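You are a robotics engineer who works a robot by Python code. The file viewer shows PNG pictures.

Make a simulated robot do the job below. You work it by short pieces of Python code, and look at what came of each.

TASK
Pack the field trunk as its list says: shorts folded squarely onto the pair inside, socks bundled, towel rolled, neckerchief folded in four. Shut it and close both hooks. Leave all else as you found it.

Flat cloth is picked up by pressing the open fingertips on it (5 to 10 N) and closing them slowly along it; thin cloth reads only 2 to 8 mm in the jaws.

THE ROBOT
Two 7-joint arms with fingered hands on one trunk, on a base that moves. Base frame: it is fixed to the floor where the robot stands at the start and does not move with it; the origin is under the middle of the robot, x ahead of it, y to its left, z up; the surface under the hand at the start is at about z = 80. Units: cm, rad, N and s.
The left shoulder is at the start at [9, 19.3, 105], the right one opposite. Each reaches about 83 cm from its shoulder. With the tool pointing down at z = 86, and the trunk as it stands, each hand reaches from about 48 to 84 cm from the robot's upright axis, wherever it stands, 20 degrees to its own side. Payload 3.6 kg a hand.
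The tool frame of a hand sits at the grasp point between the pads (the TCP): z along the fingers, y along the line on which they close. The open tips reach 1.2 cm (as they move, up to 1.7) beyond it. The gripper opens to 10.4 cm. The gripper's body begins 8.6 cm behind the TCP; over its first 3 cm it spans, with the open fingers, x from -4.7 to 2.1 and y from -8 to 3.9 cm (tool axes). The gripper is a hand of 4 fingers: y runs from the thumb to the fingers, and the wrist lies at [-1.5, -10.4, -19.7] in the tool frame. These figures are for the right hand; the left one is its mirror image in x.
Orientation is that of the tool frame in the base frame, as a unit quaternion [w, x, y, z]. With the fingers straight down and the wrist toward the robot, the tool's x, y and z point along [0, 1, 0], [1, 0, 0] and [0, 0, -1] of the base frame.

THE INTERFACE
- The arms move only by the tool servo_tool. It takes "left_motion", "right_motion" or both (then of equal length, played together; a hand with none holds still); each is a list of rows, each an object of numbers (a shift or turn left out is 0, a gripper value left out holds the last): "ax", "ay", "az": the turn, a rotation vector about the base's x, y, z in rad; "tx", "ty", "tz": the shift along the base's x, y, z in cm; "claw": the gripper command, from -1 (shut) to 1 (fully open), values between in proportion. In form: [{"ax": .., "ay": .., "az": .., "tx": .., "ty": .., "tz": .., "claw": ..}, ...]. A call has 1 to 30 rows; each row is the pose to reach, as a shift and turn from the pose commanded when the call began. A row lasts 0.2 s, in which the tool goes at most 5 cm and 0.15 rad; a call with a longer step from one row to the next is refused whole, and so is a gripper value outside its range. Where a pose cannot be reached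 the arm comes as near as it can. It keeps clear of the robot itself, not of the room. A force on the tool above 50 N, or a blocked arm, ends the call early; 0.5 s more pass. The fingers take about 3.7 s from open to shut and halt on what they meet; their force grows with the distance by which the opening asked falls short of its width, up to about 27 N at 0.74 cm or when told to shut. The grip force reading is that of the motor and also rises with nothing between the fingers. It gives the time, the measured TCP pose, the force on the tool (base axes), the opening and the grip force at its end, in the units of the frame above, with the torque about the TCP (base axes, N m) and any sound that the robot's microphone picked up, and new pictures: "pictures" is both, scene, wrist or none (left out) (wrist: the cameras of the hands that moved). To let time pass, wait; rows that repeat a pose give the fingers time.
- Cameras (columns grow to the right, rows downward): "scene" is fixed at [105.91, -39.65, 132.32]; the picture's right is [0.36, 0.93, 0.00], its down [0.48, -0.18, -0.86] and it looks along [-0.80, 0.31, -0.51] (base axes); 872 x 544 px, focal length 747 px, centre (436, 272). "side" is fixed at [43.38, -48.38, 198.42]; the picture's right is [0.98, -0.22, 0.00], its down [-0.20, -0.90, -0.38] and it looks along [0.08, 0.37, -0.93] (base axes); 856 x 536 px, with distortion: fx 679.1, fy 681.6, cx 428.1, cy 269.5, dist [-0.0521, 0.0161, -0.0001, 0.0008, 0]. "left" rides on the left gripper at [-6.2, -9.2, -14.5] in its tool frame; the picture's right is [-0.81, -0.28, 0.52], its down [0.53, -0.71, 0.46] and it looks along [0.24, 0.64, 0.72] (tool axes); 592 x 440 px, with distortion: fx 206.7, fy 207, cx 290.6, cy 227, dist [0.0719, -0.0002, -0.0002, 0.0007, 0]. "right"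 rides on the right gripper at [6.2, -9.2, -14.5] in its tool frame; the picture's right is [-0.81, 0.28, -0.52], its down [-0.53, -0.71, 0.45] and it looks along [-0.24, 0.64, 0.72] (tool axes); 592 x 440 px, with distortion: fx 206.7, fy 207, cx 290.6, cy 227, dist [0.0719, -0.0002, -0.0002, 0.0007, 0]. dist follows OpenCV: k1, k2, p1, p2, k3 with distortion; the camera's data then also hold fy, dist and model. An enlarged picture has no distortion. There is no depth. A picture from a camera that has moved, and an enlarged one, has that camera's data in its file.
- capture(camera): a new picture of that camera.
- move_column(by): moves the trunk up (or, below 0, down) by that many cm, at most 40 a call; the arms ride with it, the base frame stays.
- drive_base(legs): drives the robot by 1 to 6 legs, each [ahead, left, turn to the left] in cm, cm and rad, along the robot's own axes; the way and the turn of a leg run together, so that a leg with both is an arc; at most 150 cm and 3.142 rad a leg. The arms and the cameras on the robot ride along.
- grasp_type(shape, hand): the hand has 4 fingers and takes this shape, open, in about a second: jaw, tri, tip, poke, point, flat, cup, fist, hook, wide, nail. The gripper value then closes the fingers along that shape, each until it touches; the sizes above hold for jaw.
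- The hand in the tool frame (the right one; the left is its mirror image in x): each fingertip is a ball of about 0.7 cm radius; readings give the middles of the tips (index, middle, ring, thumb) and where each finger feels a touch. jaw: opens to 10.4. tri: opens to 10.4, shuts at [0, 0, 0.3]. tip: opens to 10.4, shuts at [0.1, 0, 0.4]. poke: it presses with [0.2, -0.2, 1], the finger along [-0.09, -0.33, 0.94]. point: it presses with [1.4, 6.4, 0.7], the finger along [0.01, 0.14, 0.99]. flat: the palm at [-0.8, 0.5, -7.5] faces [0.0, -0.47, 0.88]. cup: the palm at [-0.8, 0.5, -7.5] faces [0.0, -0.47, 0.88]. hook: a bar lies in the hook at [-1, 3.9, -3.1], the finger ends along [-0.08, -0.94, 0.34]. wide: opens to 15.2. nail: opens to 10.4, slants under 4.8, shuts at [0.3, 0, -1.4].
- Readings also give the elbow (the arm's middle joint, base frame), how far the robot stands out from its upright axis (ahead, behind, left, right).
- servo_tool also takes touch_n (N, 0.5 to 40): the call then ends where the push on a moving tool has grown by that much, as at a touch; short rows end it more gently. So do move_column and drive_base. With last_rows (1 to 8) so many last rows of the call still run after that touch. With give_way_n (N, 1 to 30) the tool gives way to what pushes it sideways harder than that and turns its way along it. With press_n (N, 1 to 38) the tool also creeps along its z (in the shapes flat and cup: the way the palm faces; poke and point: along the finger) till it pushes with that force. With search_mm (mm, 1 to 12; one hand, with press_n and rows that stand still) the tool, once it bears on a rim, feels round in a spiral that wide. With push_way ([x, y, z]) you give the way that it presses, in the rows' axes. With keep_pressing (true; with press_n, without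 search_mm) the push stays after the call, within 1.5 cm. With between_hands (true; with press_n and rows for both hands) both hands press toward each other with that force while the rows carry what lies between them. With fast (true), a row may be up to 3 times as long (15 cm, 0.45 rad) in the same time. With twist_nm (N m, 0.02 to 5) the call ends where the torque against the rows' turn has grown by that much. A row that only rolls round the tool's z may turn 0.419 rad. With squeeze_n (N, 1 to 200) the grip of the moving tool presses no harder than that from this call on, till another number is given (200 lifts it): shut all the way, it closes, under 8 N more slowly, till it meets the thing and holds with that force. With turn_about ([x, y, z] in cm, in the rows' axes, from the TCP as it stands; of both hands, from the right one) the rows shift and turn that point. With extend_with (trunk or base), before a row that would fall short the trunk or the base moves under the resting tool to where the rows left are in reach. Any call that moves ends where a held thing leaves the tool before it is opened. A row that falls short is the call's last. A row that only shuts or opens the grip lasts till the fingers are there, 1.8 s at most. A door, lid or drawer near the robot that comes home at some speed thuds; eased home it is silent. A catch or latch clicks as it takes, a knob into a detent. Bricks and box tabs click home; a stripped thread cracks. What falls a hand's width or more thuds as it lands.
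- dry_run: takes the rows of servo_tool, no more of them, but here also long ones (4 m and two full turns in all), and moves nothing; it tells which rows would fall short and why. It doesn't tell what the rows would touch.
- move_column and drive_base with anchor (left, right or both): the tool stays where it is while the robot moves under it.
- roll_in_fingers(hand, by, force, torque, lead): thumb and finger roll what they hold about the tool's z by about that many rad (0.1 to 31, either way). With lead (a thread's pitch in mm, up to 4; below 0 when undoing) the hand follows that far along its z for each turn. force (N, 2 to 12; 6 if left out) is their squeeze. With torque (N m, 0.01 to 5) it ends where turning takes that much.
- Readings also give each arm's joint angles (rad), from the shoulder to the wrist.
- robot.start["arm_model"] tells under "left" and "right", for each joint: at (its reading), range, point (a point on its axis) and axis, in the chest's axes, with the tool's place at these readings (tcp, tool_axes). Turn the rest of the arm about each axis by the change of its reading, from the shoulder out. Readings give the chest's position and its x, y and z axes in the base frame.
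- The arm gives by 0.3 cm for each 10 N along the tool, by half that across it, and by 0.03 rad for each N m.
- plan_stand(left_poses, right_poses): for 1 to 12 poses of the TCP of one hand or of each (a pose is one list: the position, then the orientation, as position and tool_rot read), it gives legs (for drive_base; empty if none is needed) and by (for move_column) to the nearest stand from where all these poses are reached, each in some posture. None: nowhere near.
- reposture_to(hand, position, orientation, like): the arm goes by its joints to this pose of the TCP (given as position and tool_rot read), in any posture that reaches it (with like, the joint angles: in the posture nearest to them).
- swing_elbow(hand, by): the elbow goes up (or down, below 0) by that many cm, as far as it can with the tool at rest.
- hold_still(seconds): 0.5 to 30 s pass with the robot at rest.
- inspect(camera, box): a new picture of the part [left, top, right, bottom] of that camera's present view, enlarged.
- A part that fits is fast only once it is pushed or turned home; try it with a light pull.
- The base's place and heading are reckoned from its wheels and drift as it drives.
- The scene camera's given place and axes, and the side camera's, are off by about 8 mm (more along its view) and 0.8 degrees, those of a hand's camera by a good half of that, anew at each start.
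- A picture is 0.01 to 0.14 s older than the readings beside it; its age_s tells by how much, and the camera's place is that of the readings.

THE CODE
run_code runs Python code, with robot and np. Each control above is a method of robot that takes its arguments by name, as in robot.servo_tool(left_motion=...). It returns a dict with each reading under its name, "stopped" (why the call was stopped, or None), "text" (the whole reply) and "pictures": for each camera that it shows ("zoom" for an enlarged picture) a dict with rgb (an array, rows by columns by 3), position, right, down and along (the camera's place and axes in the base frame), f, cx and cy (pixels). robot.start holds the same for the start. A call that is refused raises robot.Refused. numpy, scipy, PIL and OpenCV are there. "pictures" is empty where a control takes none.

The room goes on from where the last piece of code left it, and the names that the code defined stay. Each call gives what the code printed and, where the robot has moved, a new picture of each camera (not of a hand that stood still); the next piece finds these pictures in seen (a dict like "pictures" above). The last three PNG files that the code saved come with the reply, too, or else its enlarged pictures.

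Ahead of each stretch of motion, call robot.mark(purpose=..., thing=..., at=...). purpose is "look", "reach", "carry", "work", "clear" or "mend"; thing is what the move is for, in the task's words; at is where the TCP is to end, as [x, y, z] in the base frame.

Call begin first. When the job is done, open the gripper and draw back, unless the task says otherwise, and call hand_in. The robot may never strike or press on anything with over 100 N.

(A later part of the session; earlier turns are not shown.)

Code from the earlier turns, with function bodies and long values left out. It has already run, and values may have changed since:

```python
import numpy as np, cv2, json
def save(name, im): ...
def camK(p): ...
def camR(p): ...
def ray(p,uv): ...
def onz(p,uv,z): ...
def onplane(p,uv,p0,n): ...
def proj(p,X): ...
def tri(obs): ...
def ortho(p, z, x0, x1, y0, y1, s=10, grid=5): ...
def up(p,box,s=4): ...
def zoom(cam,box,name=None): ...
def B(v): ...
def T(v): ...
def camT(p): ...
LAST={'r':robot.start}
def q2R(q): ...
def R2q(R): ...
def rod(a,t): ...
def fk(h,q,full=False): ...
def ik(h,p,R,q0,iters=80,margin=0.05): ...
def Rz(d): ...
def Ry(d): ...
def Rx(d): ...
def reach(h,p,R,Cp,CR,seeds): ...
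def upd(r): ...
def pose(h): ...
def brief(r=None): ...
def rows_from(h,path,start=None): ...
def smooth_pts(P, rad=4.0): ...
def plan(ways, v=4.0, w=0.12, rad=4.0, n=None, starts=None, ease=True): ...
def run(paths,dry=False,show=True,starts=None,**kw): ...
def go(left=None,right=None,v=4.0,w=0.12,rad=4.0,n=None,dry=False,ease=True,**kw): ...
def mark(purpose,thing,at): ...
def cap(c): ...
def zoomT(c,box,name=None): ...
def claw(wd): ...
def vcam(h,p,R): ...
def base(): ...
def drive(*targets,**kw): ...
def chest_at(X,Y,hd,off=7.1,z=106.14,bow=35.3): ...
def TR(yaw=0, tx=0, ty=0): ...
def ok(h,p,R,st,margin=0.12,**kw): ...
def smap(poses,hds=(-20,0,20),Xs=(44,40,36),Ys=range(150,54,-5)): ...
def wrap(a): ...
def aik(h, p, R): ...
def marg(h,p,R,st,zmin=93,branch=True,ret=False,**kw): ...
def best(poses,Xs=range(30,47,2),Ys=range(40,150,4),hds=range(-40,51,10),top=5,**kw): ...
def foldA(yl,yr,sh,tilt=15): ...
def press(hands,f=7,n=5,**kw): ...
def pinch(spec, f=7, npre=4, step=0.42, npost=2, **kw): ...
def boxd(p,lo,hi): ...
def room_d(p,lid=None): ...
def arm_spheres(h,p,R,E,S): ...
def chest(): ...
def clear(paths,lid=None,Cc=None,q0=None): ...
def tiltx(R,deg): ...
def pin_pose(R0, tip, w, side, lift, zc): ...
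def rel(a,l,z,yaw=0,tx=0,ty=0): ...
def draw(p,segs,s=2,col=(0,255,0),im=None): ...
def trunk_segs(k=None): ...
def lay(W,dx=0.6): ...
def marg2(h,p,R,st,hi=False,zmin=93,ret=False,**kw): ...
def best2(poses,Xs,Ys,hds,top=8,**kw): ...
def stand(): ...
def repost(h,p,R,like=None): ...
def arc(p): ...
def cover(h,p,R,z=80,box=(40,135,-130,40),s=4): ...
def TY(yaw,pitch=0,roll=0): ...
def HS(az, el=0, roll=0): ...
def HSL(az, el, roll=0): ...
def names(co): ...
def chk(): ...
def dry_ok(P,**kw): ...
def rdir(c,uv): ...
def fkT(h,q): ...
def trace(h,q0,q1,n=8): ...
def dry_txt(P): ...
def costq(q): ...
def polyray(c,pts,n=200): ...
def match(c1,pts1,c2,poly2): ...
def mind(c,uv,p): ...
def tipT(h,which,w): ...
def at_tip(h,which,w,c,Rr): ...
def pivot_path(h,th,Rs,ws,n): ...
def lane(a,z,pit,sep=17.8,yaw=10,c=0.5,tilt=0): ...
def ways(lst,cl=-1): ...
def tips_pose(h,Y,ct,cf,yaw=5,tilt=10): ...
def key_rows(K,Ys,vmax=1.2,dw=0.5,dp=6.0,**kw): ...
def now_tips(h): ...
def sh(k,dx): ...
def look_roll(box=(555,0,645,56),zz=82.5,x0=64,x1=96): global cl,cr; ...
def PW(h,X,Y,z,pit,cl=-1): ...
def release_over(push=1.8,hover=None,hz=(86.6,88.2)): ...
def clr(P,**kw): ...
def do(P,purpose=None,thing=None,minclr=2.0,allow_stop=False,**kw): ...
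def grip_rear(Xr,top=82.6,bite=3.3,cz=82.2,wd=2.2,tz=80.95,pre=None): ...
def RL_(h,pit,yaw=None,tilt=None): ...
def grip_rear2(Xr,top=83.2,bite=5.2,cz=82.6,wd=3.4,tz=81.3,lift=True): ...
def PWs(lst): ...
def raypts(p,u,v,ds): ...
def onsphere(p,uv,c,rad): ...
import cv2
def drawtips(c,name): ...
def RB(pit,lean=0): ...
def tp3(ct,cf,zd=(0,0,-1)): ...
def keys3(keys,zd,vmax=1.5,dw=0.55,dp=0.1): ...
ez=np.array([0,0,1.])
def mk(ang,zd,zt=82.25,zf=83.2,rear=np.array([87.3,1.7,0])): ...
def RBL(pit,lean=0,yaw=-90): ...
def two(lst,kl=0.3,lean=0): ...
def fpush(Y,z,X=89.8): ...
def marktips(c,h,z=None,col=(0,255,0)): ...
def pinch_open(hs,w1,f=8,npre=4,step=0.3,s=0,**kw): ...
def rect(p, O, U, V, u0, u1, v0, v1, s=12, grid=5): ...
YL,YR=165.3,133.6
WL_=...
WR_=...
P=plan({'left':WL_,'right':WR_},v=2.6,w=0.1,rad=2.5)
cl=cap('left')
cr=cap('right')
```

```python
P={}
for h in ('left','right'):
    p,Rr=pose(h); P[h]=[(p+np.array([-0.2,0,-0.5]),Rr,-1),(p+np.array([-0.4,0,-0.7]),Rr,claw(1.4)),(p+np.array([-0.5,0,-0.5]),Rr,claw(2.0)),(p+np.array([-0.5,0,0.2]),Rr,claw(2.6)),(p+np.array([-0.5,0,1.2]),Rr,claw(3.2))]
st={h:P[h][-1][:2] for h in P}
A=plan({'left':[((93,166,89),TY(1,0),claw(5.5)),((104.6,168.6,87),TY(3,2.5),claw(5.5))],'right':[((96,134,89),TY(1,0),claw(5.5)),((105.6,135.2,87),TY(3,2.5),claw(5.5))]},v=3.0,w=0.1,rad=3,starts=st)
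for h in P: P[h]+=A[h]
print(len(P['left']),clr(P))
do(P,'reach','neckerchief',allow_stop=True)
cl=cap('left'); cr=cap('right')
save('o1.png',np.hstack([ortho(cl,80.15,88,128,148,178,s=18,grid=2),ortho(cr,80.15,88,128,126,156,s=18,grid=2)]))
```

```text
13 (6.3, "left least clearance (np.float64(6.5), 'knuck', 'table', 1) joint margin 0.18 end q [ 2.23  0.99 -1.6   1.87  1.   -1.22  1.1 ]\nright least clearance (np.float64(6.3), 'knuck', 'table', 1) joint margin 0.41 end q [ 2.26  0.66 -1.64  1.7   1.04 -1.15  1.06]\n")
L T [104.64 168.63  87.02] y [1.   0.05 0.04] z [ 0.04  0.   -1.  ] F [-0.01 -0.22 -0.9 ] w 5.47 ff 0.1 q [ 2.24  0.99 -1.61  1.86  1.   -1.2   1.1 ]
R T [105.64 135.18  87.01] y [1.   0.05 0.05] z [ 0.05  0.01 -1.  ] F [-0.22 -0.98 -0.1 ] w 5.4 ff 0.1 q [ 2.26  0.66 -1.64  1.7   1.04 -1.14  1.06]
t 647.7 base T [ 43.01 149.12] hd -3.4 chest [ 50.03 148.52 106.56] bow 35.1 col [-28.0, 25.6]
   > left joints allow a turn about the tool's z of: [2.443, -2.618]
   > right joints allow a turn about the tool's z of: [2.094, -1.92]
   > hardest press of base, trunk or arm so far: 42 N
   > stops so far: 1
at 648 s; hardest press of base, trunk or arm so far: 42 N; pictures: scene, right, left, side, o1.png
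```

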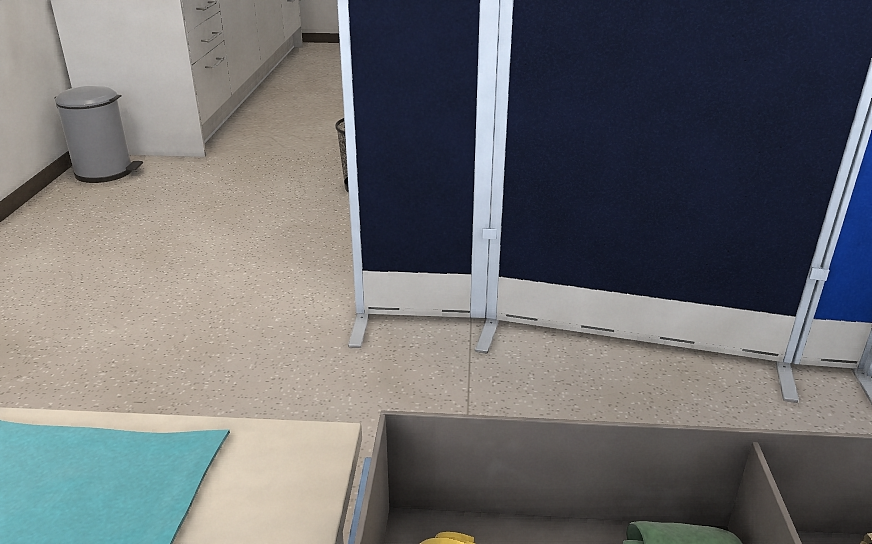

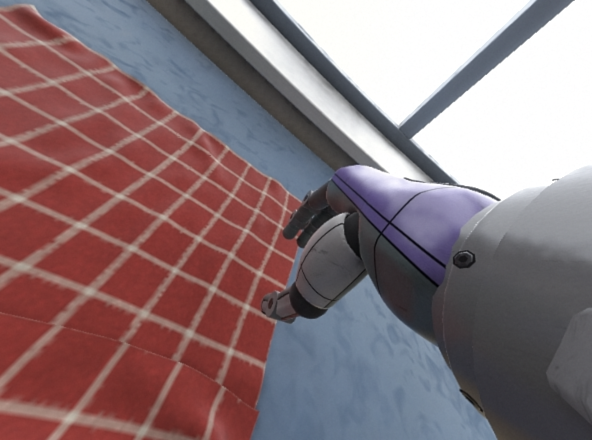

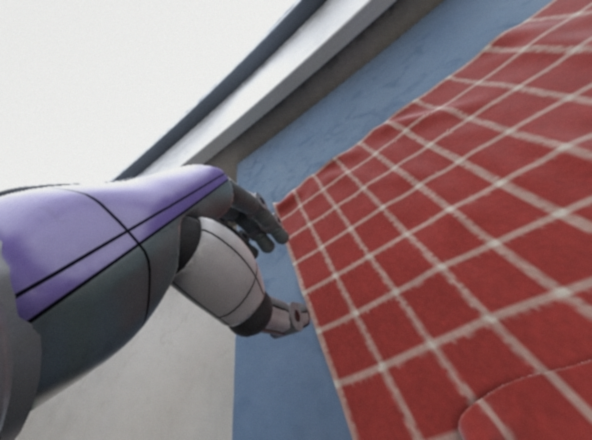

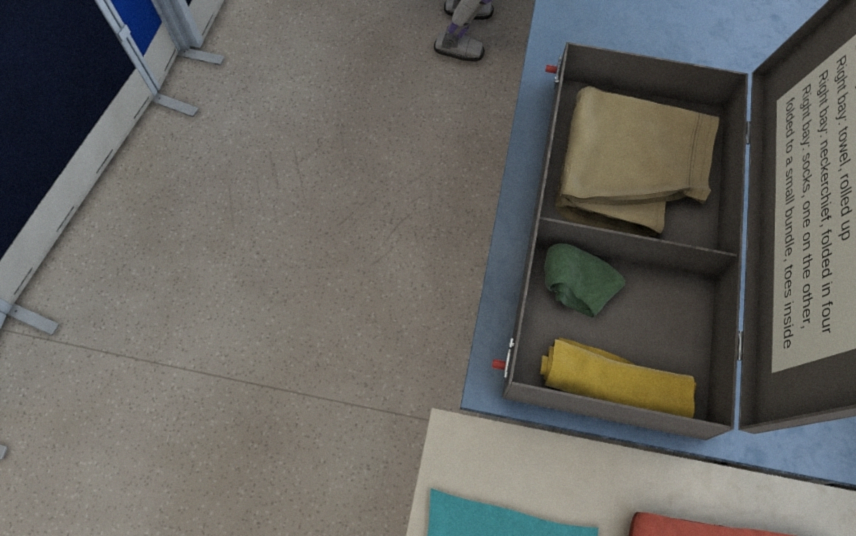

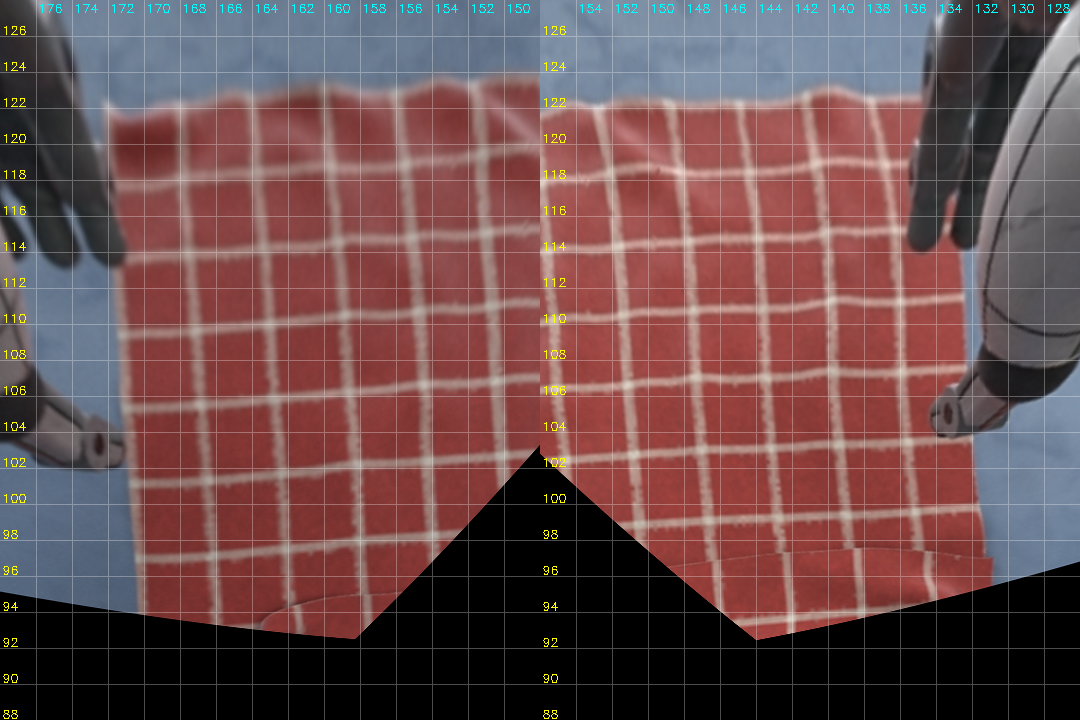

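```python
Rm_=TY(3.5,3.0)
P=plan({'left':[((103.8,168.55,81.7),Rm_,claw(4.7))],'right':[((105.7,134.55,81.7),Rm_,claw(4.7))]},v=2.0,w=0.1)
do(P,'reach','neckerchief')
def FT(h): return np.array(T(LAST['r'][h+'_wrist_force'])),np.array(T(LAST['r'][h+'_torque']))
F0={h:FT(h) for h in ('left','right')}
press(['left','right'],f=7,n=6)
def share():
    for h in ('left','right'):
        F,tq=FT(h); dF=F-F0[h][0]; dT=tq-F0[h][1]; p,Rr=pose(h); Ft=Rr.T@dF; Tt=Rr.T@dT
        print(h,'F',np.round(dF,1),'centre of pressure in tool x,y (cm)',np.round([-Tt[1]/Ft[2]*100,Tt[0]/Ft[2]*100],2),np.round(LAST['r'][h+'_fingertips'],2).tolist())
share()
zl=zoomT('left',[220,190,400,370],'z1.png'); zr=zoomT('right',[180,190,360,370],'z2.png')
```

```text
L T [103.87 168.57  81.65] y [1.   0.06 0.05] z [ 0.05  0.   -1.  ] F [-0.02 -0.45 -0.9 ] w 4.68 ff 0.0 q [ 2.12  1.   -1.64  1.9   0.85 -1.14  1.2 ]
R T [105.64 134.6   81.62] y [1.   0.05 0.04] z [ 0.04  0.   -1.  ] F [-0.03 -0.89 -0.1 ] w 4.75 ff 0.0 q [ 2.15  0.67 -1.67  1.69  0.92 -1.07  1.1 ]
t 649.2 base T [ 43.01 149.12] hd -3.4 chest [ 50.05 148.52 106.56] bow 35.1 col [-28.0, 25.6]
   > left joints allow a turn about the tool's z of: [2.793, -2.443]
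   > right joints allow a turn about the tool's z of: [2.094, -1.92]
   > hardest press of base, trunk or arm so far: 42 N
   > stops so far: 1
L T [103.88 168.53  81.34] y [1.   0.07 0.05] z [ 0.05 -0.   -1.  ] F [-0.38  0.6   6.7 ] w 4.75 ff 0.0 q [ 2.11  0.99 -1.64  1.89  0.85 -1.14  1.2 ]
R T [105.74 134.63  81.34] y [1.   0.05 0.04] z [ 0.04  0.   -1.  ] F [-0.39 -0.84  6.2 ] w 4.66 ff 0.1 q [ 2.14  0.66 -1.67  1.68  0.92 -1.07  1.1 ]
t 650.9 base T [ 43.01 149.12] hd -3.4 chest [ 49.95 148.52 106.57] bow 35.1 col [-28.0, 25.6]
   > left_touch: [-, -, -, [-0.29, -3.46, 1.07]]
   > left joints allow a turn about the tool's z of: [2.793, -2.443]
   > right joints allow a turn about the tool's z of: [2.094, -1.92]
   > hardest press of base, trunk or arm so far: 42 N
   > stops so far: 1
left F [-0.4  1.   7.6] centre of pressure in tool x,y (cm) [-0.06 -3.08] [[-0.59, 2.97, 0.36], [1.1, 3.08, 0.4], [2.77, 3.11, -0.05], [0.06, -3.15, 0.15]]
right F [-0.4  0.1  6.3] centre of pressure in tool x,y (cm) [-0.37 -3.09] [[0.58, 3.03, 0.39], [-1.17, 3.06, 0.36], [-2.76, 3.12, -0.04], [-0.04, -3.13, 0.27]]
at 651 s; hardest press of base, trunk or arm so far: 42 N; pictures: scene, right, left, side, z1.png, z2.png
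```

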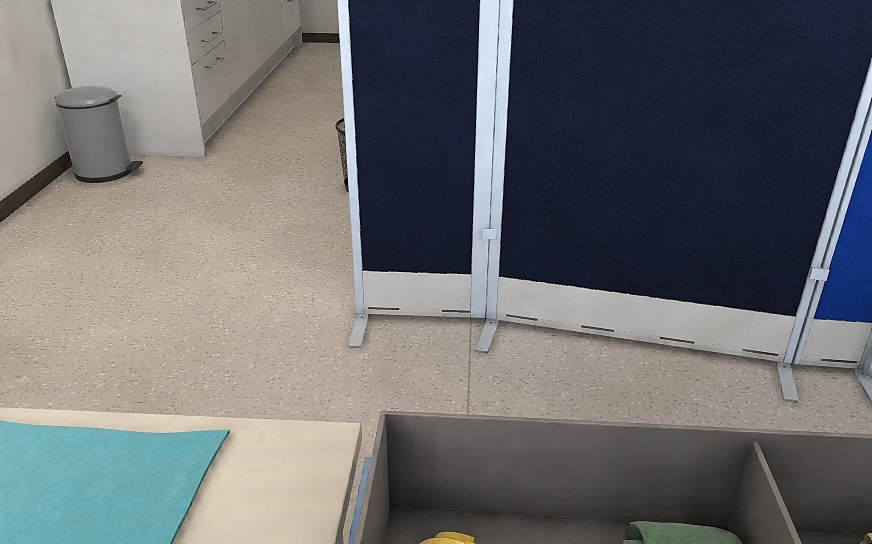

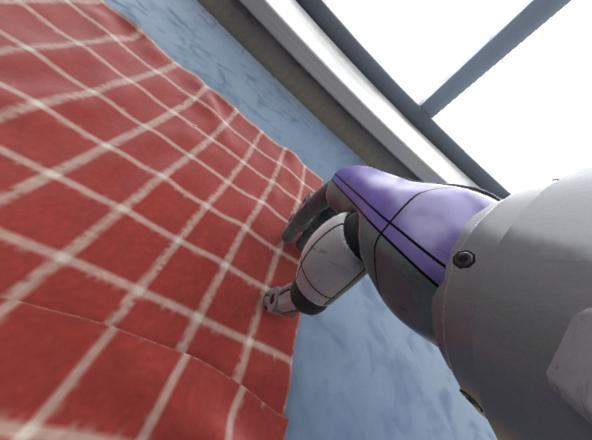

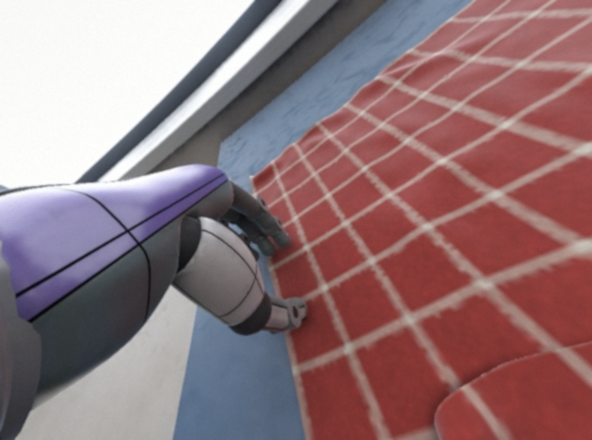

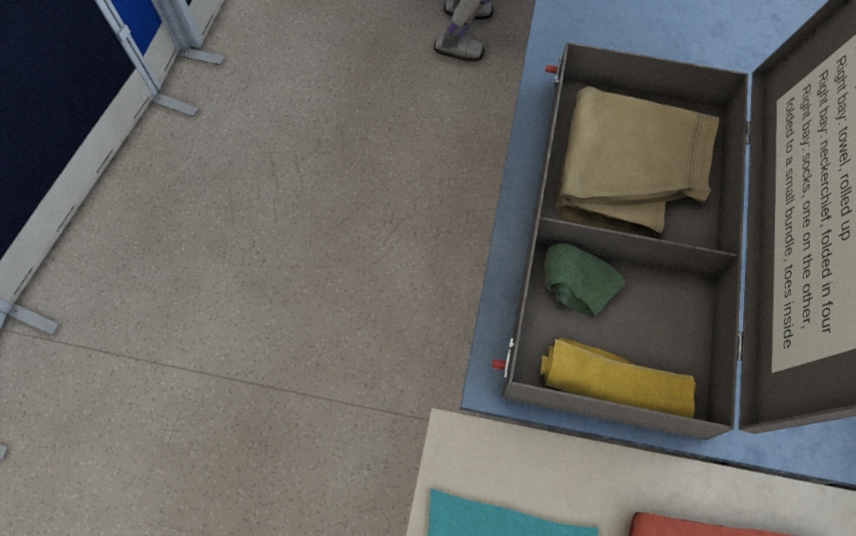

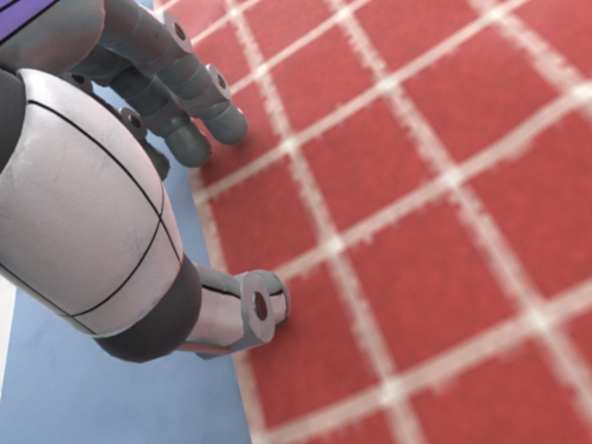

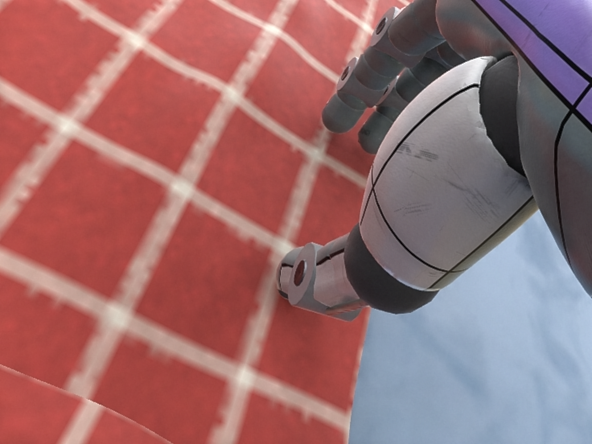

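```python
def tilt_press(dp,f=7,n=3):
    mot={}
    for h,a in dp.items():
        p,Rr=pose(h); ax=B(Rr[:,0])*np.radians(-a)   # a>0: more pitch (fingers up)
        mot[h+'_motion']=[dict(ax=float(ax[0]),ay=float(ax[1]),az=float(ax[2]))]*n
    r=upd(robot.servo_tool(**mot,press_n=f)); 
    for h in dp: print(h,'pitch',round(float(np.degrees(np.arcsin(pose(h)[1][2,1]))),2),'z',round(float(pose(h)[0][2]),2))
    return r
mark('work','neckerchief',pose('left')[0])
tilt_press({'left':-1.6,'right':-1.4},n=4)
share()
```

```text
left pitch 1.43 z 81.31
right pitch 1.46 z 81.24
left F [0.3 1.7 6.6] centre of pressure in tool x,y (cm) [-0.06 -3.07] [[-0.59, 2.97, 0.36], [1.1, 3.08, 0.4], [2.77, 3.11, -0.05], [-0.02, -3.16, 0.27]]
right F [ 0.3 -0.5  5.5] centre of pressure in tool x,y (cm) [ 0.14 -3.18] [[0.58, 3.03, 0.39], [-1.17, 3.06, 0.36], [-2.76, 3.12, -0.04], [-0.04, -3.13, 0.27]]
at 652 s; hardest press of base, trunk or arm so far: 42 N; pictures: scene, side
```

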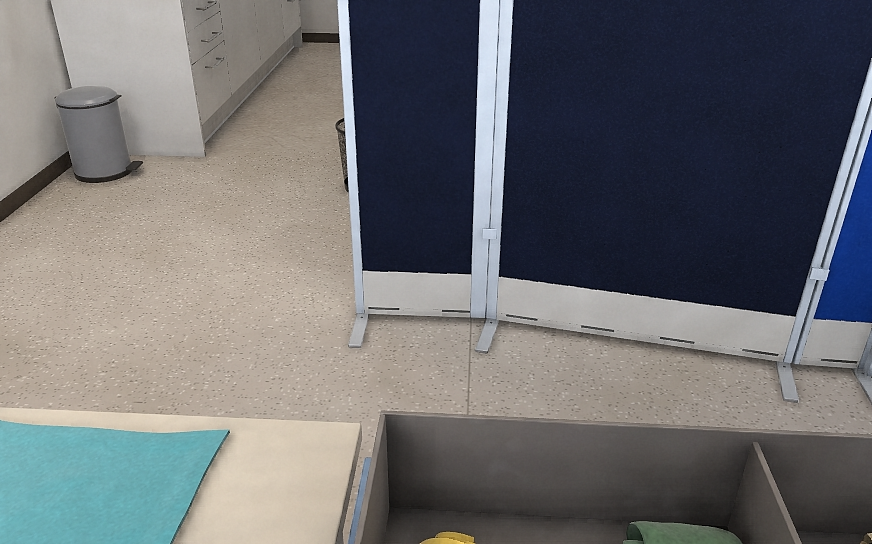

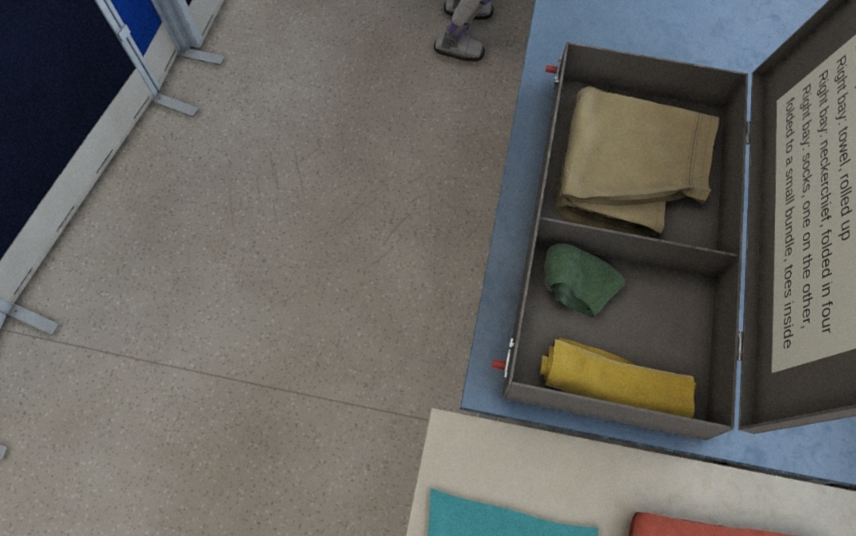

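```python
tilt_press({'left':-1.3,'right':-1.3},n=3)
share()
pinch_open(['left','right'],2.0,f=7,npre=0,step=0.3,s=0,squeeze_n=200)
share()
zl=zoomT('left',[220,190,400,370],'z1.png'); zr=zoomT('right',[180,190,360,370],'z2.png')
```

```text
left pitch 0.35 z 81.23
right pitch 0.19 z 81.16
left F [0.6 1.3 6.9] centre of pressure in tool x,y (cm) [ 0.58 -2.55] [[-0.59, 2.97, 0.36], [1.1, 3.08, 0.4], [2.77, 3.11, -0.05], [-0.14, -3.23, 0.24]]
right F [-0.1 -0.5  6.1] centre of pressure in tool x,y (cm) [-0.05 -1.04] [[0.58, 3.03, 0.39], [-1.17, 3.06, 0.36], [-2.76, 3.12, -0.04], [0.0, -3.23, 0.33]]
STOPPED: stopped in row 5 (right hand): the held thing left the tool; the commanded pose is now the measured one
L T [103.97 168.5   81.13] y [1.   0.06 0.01] z [ 0.01 -0.   -1.  ] F [ 0.31 -0.19 -0.5 ] w 2.18 ff 8.7 q [ 2.11  0.98 -1.63  1.85  0.9  -1.15  1.16]
R T [105.84 134.57  81.19] y [1.   0.06 0.  ] z [ 0. -0. -1.] F [-0.03 -0.89  2.9 ] w 3.29 ff 0.0 q [ 2.15  0.65 -1.66  1.64  0.97 -1.08  1.05]
t 655.5 base T [ 43.01 149.12] hd -3.4 chest [ 50.01 148.52 106.56] bow 35.1 col [-28.2, 25.4]
   > left joints allow a turn about the tool's z of: [2.443, -2.618]
   > right joints allow a turn about the tool's z of: [1.92, -1.745]
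   > hardest press of base, trunk or arm so far: 42 N
   > stops so far: 1
   > stopped in row 5 (right hand): the held thing left the tool; the commanded pose is now the measured one
left F [0.3 0.3 0.4] centre of pressure in tool x,y (cm) [-5.1  -6.19] [[-0.64, 1.23, 0.14], [1.11, 1.67, 0.32], [2.74, 1.36, -0.01], [-0.11, -0.86, 0.02]]
right F [0. 0. 3.] centre of pressure in tool x,y (cm) [0.05 1.05] [[0.54, 2.39, 0.41], [-1.03, 2.42, 0.42], [-2.77, 2.53, 0.05], [0.05, -2.53, 0.38]]
at 657 s; hardest press of base, trunk or arm so far: 42 N; pictures: scene, right, left, side, z1.png, z2.png
```

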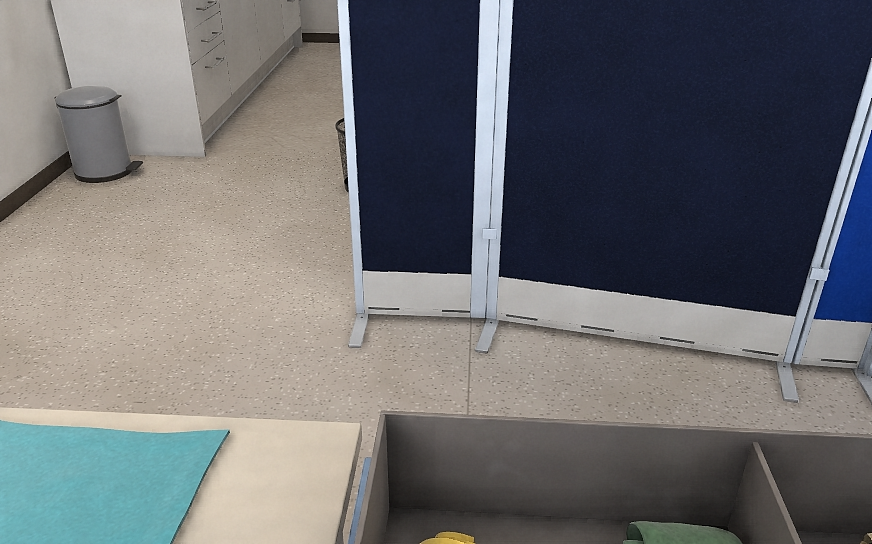

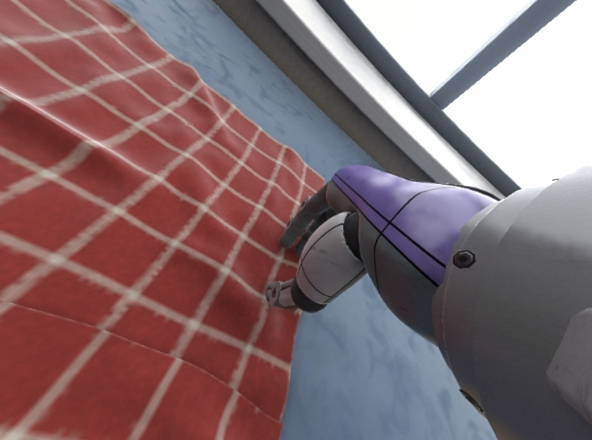

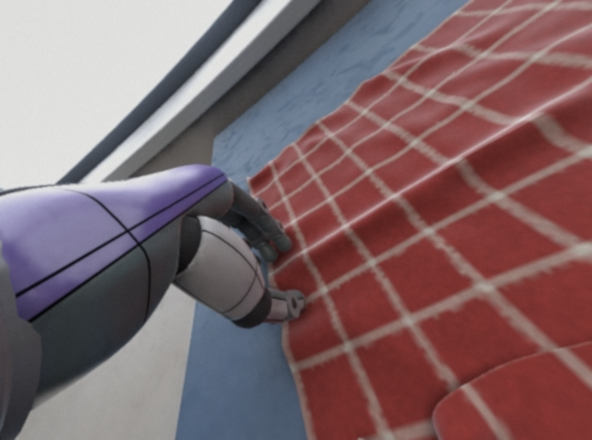

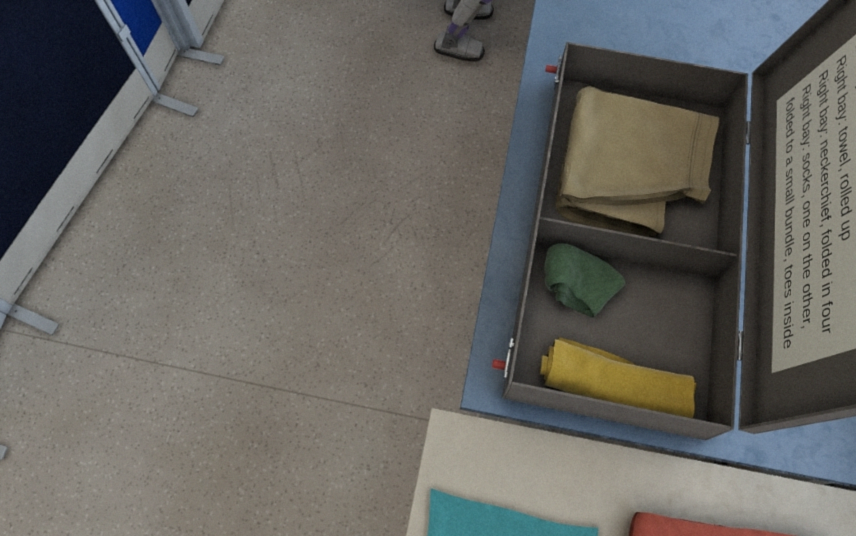

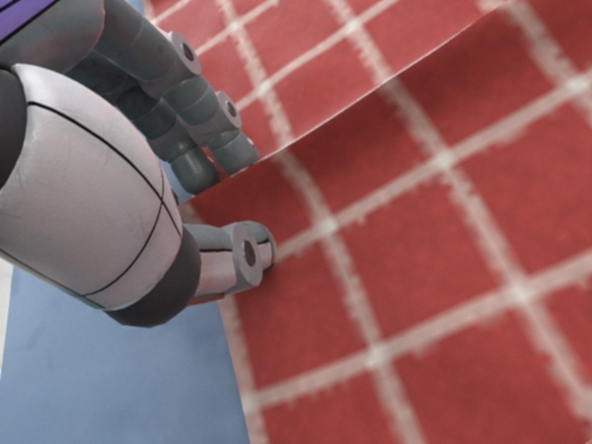

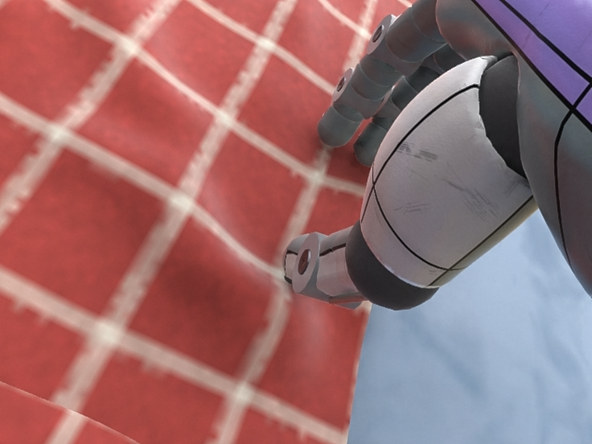

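```python
r=robot.capture(camera='left'); print(r['text'][:300] if 'text' in r else r.keys())
cl=cap('left'); cr=cap('right')
save('o1.png',np.hstack([ortho(cl,80.3,92,118,148,176,s=20,grid=2),ortho(cr,80.3,92,118,128,156,s=20,grid=2)]))
zl=zoomT('left',[220,190,400,370],'z1.png'); save('z1.png',marktips(zl,'left'))
```

```text
taken
at 657 s; hardest press of base, trunk or arm so far: 42 N; pictures: o1.png, z1.png
```

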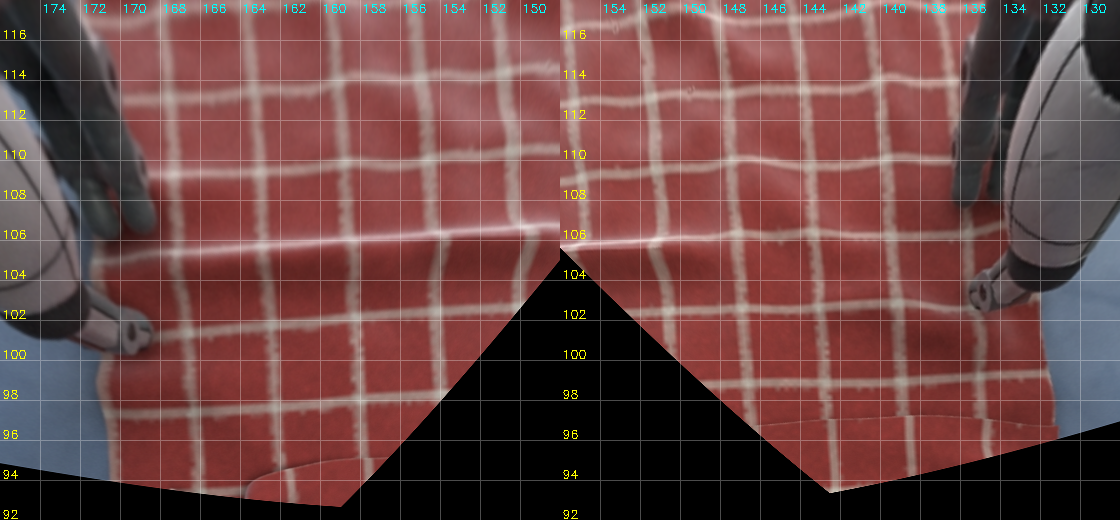

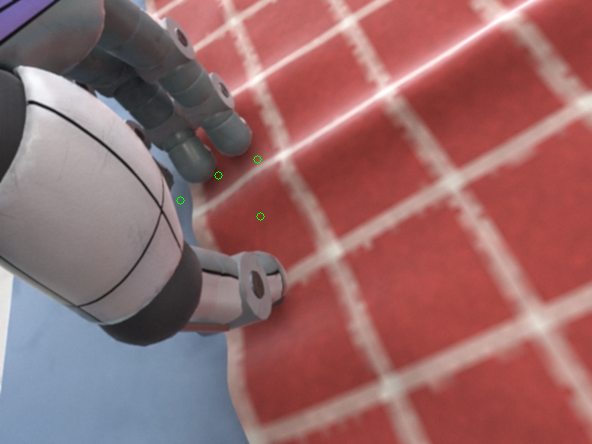

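```python
r=upd(robot.hold_still(seconds=0.5)); brief(r); share()
def drag_ruck(hs,g,w1=6.5,pit=-4.0,f=4,nopen=7,step=0.45):
    P={}
    for h in hs:
        p,Rr=pose(h); t=np.array(LAST['r'][h+'_fingertips']); cf=p+Rr@((t[0]+t[1])/2); w=t[:2,1].mean()-t[3,1]-1.5
        yaw=np.degrees(np.arctan2(Rr[1,1],Rr[0,1])); p0=np.degrees(np.arcsin(Rr[2,1])); u=np.array([np.cos(np.radians(yaw)),np.sin(np.radians(yaw)),0])
        P[h]=[]
        for s in np.linspace(0,1,nopen+1)[1:]:
            Rk=TY(yaw,p0+(pit-p0)*min(1,2*s)); wk=w+(w1-w)*s
            P[h].append((at_tip(h,'mid',wk,cf,Rk),Rk,claw(wk)))
        n=int(np.ceil(max(g.values())/step))
        for s in np.linspace(0,1,n+1)[1:]:
            P[h].append((at_tip(h,'mid',w1,cf-u*g[h]*s,Rk),Rk,claw(w1)))
    return P
P=drag_ruck(['left','right'],{'left':3.2,'right':2.9})
print(np.round(P['left'][0][0],2),np.round(P['left'][-1][0],2),np.round(P['right'][0][0],2),np.round(P['right'][-1][0],2))
do(P,'work','neckerchief',allow_stop=True,press_n=4)
share()
cl=cap('left'); cr=cap('right')
zl=zoomT('left',[220,170,420,370],'z1.png'); zr=zoomT('right',[160,170,360,370],'z2.png')
```

```text
L T [103.99 168.49  81.29] y [1.   0.06 0.01] z [ 0.01 -0.   -1.  ] F [ 0.38 -0.6   2.9 ] w 3.34 ff 0.2 q [ 2.12  0.98 -1.63  1.85  0.91 -1.15  1.16]
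R T [105.79 134.57  81.18] y [ 1.    0.06 -0.  ] z [-0. -0. -1.] F [-0.71 -1.09  3.1 ] w 3.48 ff 0.1 q [ 2.15  0.65 -1.66  1.64  0.98 -1.09  1.05]
t 657.3 base T [ 43.01 149.12] hd -3.4 chest [ 50.   148.51 106.56] bow 35.1 col [-28.2, 25.4]
   > left_touch: [-, -, -, [-0.4, -2.89, 1.31]]
   > hardest press of base, trunk or arm so far: 42 N
   > stops so far: 1
left F [ 0.4 -0.1  3.8] centre of pressure in tool x,y (cm) [ 0.11 -3.42] [[-0.6, 2.38, 0.39], [1.08, 2.3, 0.39], [2.74, 2.49, 0.14], [-0.03, -2.46, 0.25]]
right F [-0.7 -0.2  3.2] centre of pressure in tool x,y (cm) [ 0.49 -2.2 ] [[0.54, 2.39, 0.41], [-1.03, 2.42, 0.42], [-2.77, 2.53, 0.05], [0.05, -2.53, 0.38]]
[103.76 168.46  81.34] [ 99.23 168.17  81.58] [105.56 134.56  81.2 ] [101.38 134.33  81.42]
L T [ 99.3  168.21  81.47] y [ 1.    0.06 -0.06] z [-0.06 -0.   -1.  ] F [ 0.75 -0.21  2.6 ] w 6.48 ff 0.1 q [ 2.12  1.04 -1.61  2.    0.96 -1.25  1.19]
R T [101.55 134.36  81.38] y [ 1.    0.06 -0.06] z [-0.06 -0.   -1.  ] F [ 0.62 -1.37  3.1 ] w 6.38 ff 0.1 q [ 2.15  0.72 -1.64  1.79  1.   -1.17  1.09]
t 660.8 base T [ 43.01 149.12] hd -3.4 chest [ 50.01 148.52 106.56] bow 35.1 col [-28.2, 25.4]
   > left joints allow a turn about the tool's z of: [3.491, -2.269]
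   > right joints allow a turn about the tool's z of: [2.269, -2.094]
   > hardest press of base, trunk or arm so far: 42 N
   > stops so far: 1
left F [0.8 0.2 3.5] centre of pressure in tool x,y (cm) [1.48 3.07] [[-0.61, 3.91, 0.42], [1.19, 3.84, 0.42], [2.81, 3.96, 0.11], [0.12, -4.08, 0.29]]
right F [ 0.7 -0.5  3.2] centre of pressure in tool x,y (cm) [0.06 3.62] [[0.64, 3.98, 0.36], [-1.02, 3.84, 0.41], [-2.81, 4.03, 0.04], [-0.02, -3.99, 0.27]]
at 661 s; hardest press of base, trunk or arm so far: 42 N; pictures: scene, right, left, side, z1.png, z2.png
```

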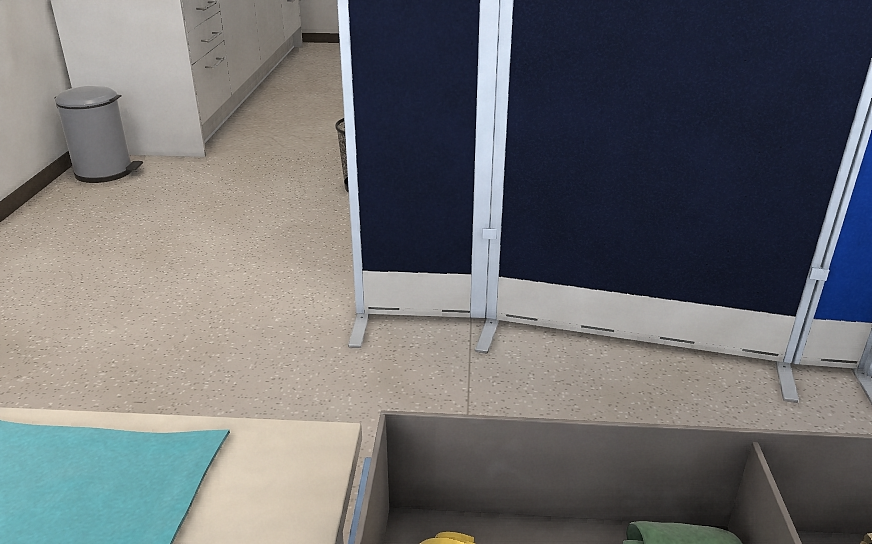

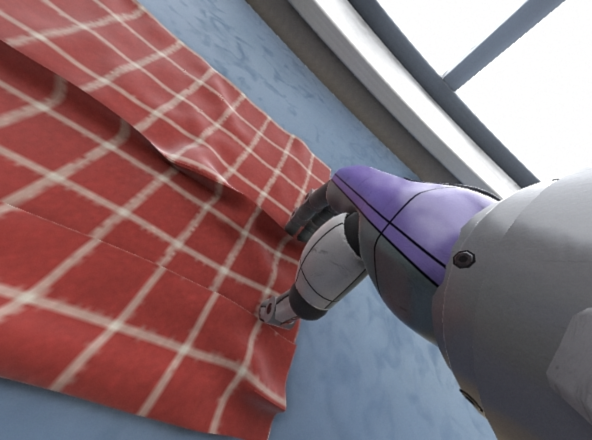

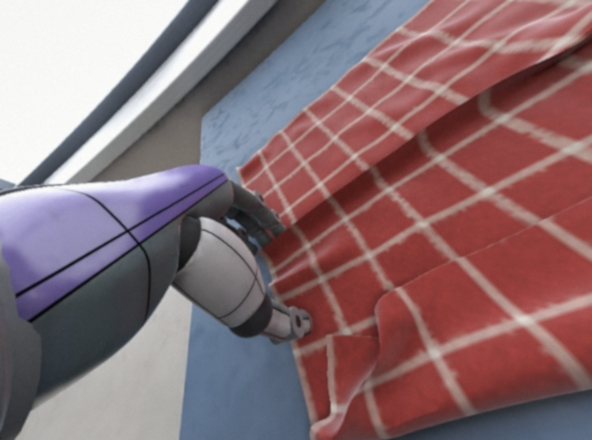

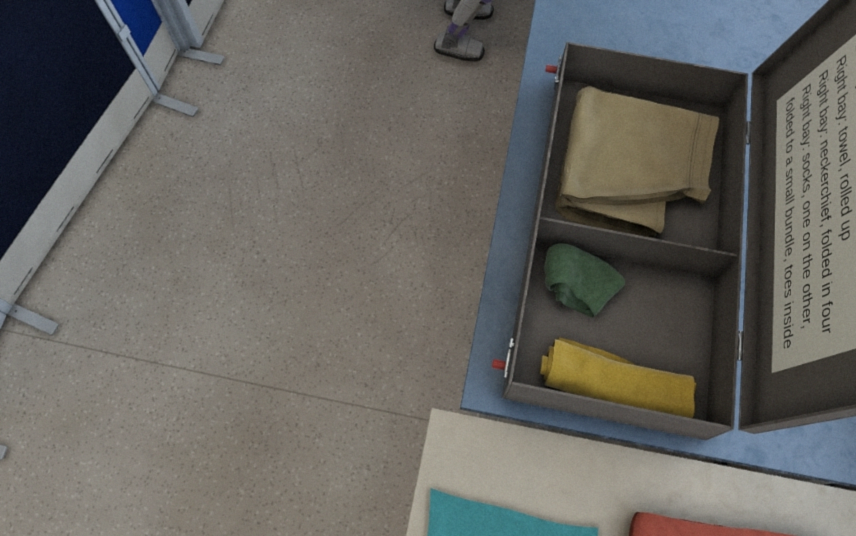

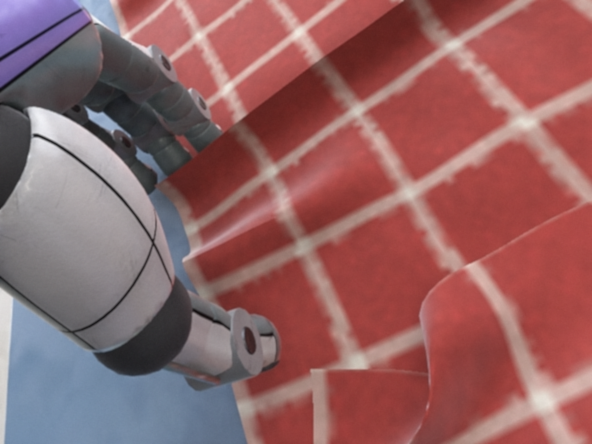

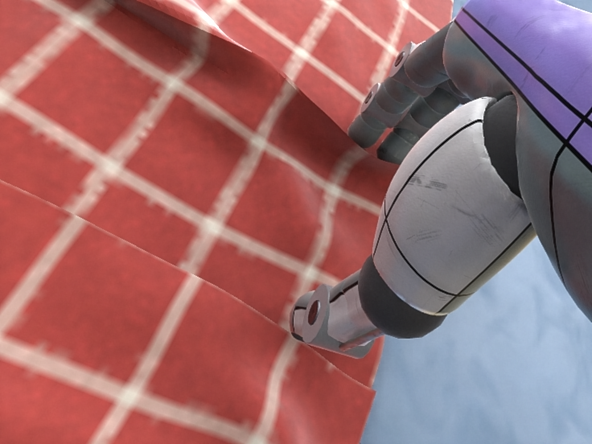

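```python
def close_on_ruck(hs,dz=0.12,dback=0.0,pit_end=0.3,step=0.42,lift=(0.9,2.4)):
    P={}
    for h in hs:
        p,Rr=pose(h); t=np.array(LAST['r'][h+'_fingertips']); cf=p+Rr@((t[0]+t[1])/2); w=t[:2,1].mean()-t[3,1]-1.5
        yaw=np.degrees(np.arctan2(Rr[1,1],Rr[0,1])); p0=np.degrees(np.arcsin(Rr[2,1])); u=np.array([np.cos(np.radians(yaw)),np.sin(np.radians(yaw)),0])
        n=13; P[h]=[]
        for s in np.linspace(0,1,n+1)[1:]:
            wk=w+(1.2-w)*s; Rk=TY(yaw,p0+(pit_end-p0)*min(1,s*1.6))
            P[h].append((at_tip(h,'mid',wk,cf+ez*dz*min(1,3*s)-u*dback*s,Rk),Rk,claw(wk)))
        pe=P[h][-1][0]+u*0.3
        P[h]+=[(pe,Rk,-1),(pe+ez*0.05,Rk,-1)]+[(pe+ez*l,Rk,-1) for l in lift]
    return P
P=close_on_ruck(['left','right'],dback=0.3)
print(np.round(P['left'][-3][0],2),np.round(P['right'][-3][0],2))
do(P,'work','neckerchief',allow_stop=True,squeeze_n=9)
for h in ('left','right'): print(np.round(LAST['r'][h+'_fingertips'],2).tolist())
zl=zoomT('left',[220,170,420,370],'z1.png'); zr=zoomT('right',[160,170,360,370],'z2.png')
```

```text
[101.83 168.41  81.34] [104.12 134.56  81.32]
L T [101.76 168.38  83.5 ] y [1.   0.07 0.  ] z [ 0.  0. -1.] F [ 0.17 -0.36 -1.  ] w 1.08 ff 8.7 q [ 2.13  1.02 -1.57  1.95  0.94 -1.24  1.16]
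R T [104.   134.54  83.46] y [ 1.    0.06 -0.  ] z [-0.  0. -1.] F [ 0.02 -0.76 -0.3 ] w 1.13 ff 9.2 q [ 2.16  0.69 -1.61  1.73  1.   -1.16  1.06]
t 664.7 base T [ 43.01 149.12] hd -3.4 chest [ 50.04 148.52 106.56] bow 35.1 col [-28.2, 25.4]
   > left joints allow a turn about the tool's z of: [3.316, -2.618]
   > right joints allow a turn about the tool's z of: [2.094, -1.92]
   > hardest press of base, trunk or arm so far: 42 N
   > stops so far: 1
[[-0.63, 0.8, 0.26], [1.15, 0.99, 0.34], [2.9, 0.69, 0.1], [0.01, -0.55, 0.02]]
[[0.72, 0.88, 0.23], [-1.12, 1.17, 0.29], [-2.79, 0.79, 0.13], [0.15, -0.5, 0.13]]
at 666 s; hardest press of base, trunk or arm so far: 42 N; pictures: scene, right, left, side, z1.png, z2.png
```

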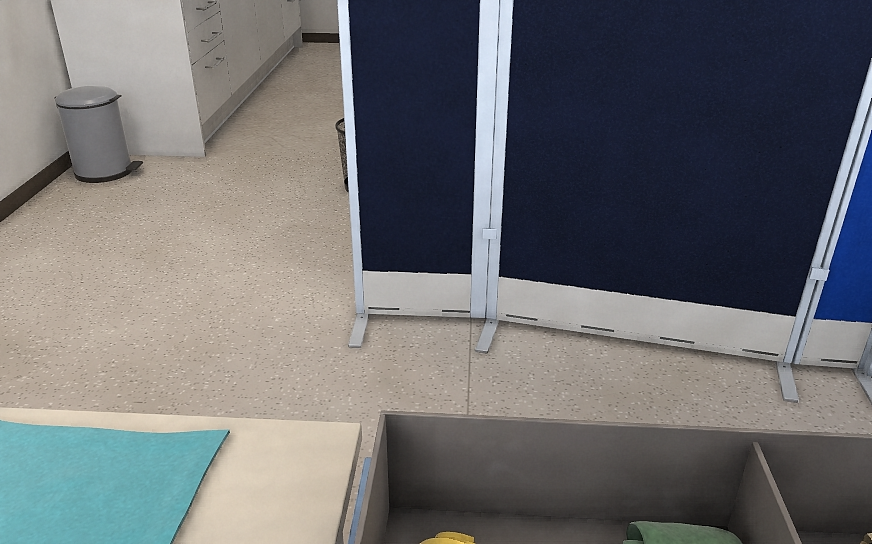

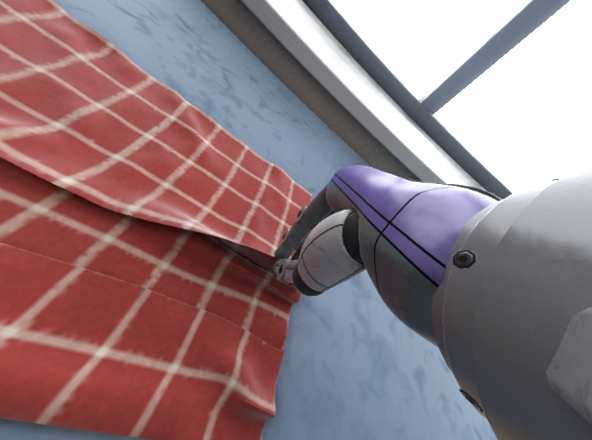

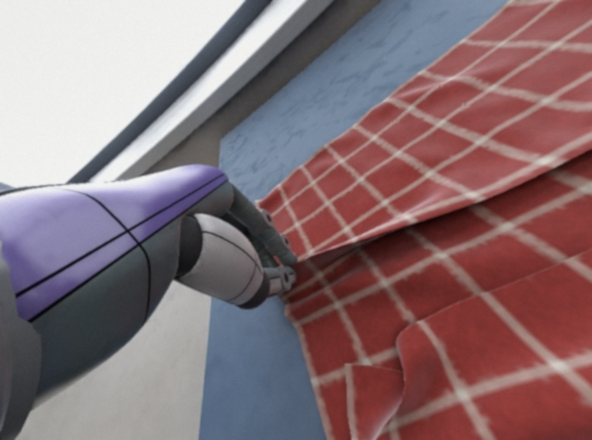

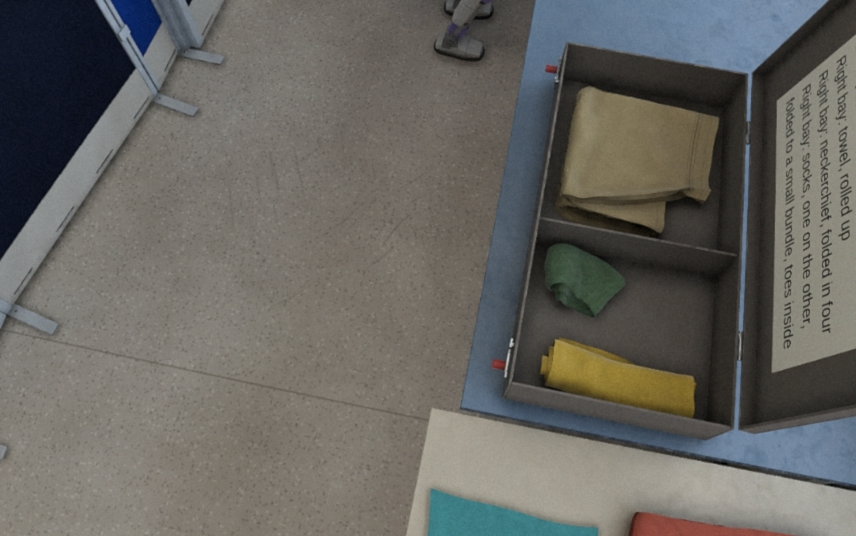

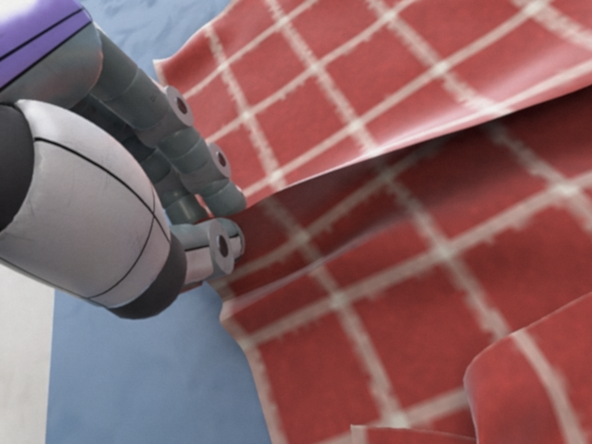

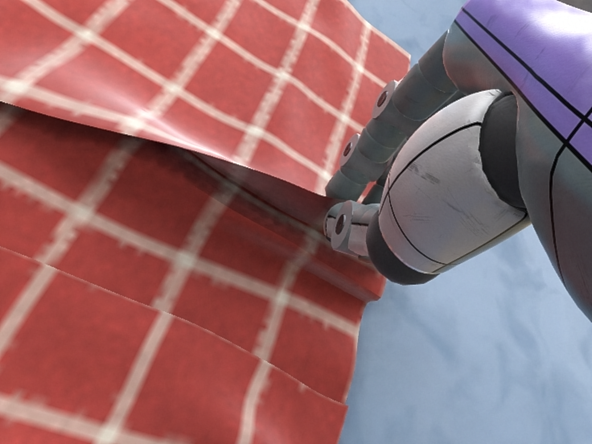

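```python
for Xf in (89,91,93):
    for Yc in (150,145,140,135):
        print(Xf,Yc,'2nd: L',marg2('left',(Xf+2.3,Yc,81.3),TY(-93.4,-3),stand()),marg2('left',(Xf+2.3,Yc,103),TY(-93.4,0),stand()),'R',marg2('right',(Xf+15.3,Yc-0.8,81.3),TY(86.6,0),stand()),marg2('right',(Xf+15.3,Yc-0.8,103),TY(86.6,0),stand()),
          ' lay end',marg2('left',(Xf+2.5,Yc+17,82.5),TY(-3,-10),stand()),marg2('right',(Xf+0.5,Yc-17,82.5),TY(-3,-10),stand()))
```

```text
89 150 2nd: L 0.69 0.59 R 0.64 0.38  lay end 0.29 0.3
89 145 2nd: L 0.75 0.61 R 0.7 0.45  lay end 0.3 0.3
89 140 2nd: L 0.83 0.61 R 0.71 0.46  lay end 0.34 0.33
89 135 2nd: L 0.68 0.61 R 0.69 0.43  lay end 0.41 0.39
91 150 2nd: L 0.79 0.59 R 0.45 0.02  lay end 0.37 0.38
91 145 2nd: L 0.85 0.59 R 0.52 0.17  lay end 0.38 0.38
91 140 2nd: L 0.8 0.6 R 0.53 0.2  lay end 0.42 0.41
91 135 2nd: L 0.65 0.59 R 0.51 0.15  lay end 0.48 0.47
93 150 2nd: L 0.88 0.57 R 0.17 -1  lay end 0.45 0.46
93 145 2nd: L 0.91 0.58 R 0.27 -1  lay end 0.46 0.46
93 140 2nd: L 0.77 0.6 R 0.3 -1  lay end 0.5 0.49
93 135 2nd: L 0.62 0.56 R 0.26 -1  lay end 0.56 0.55
at 666 s; hardest press of base, trunk or arm so far: 42 N; pictures: none, as the robot has not moved
```

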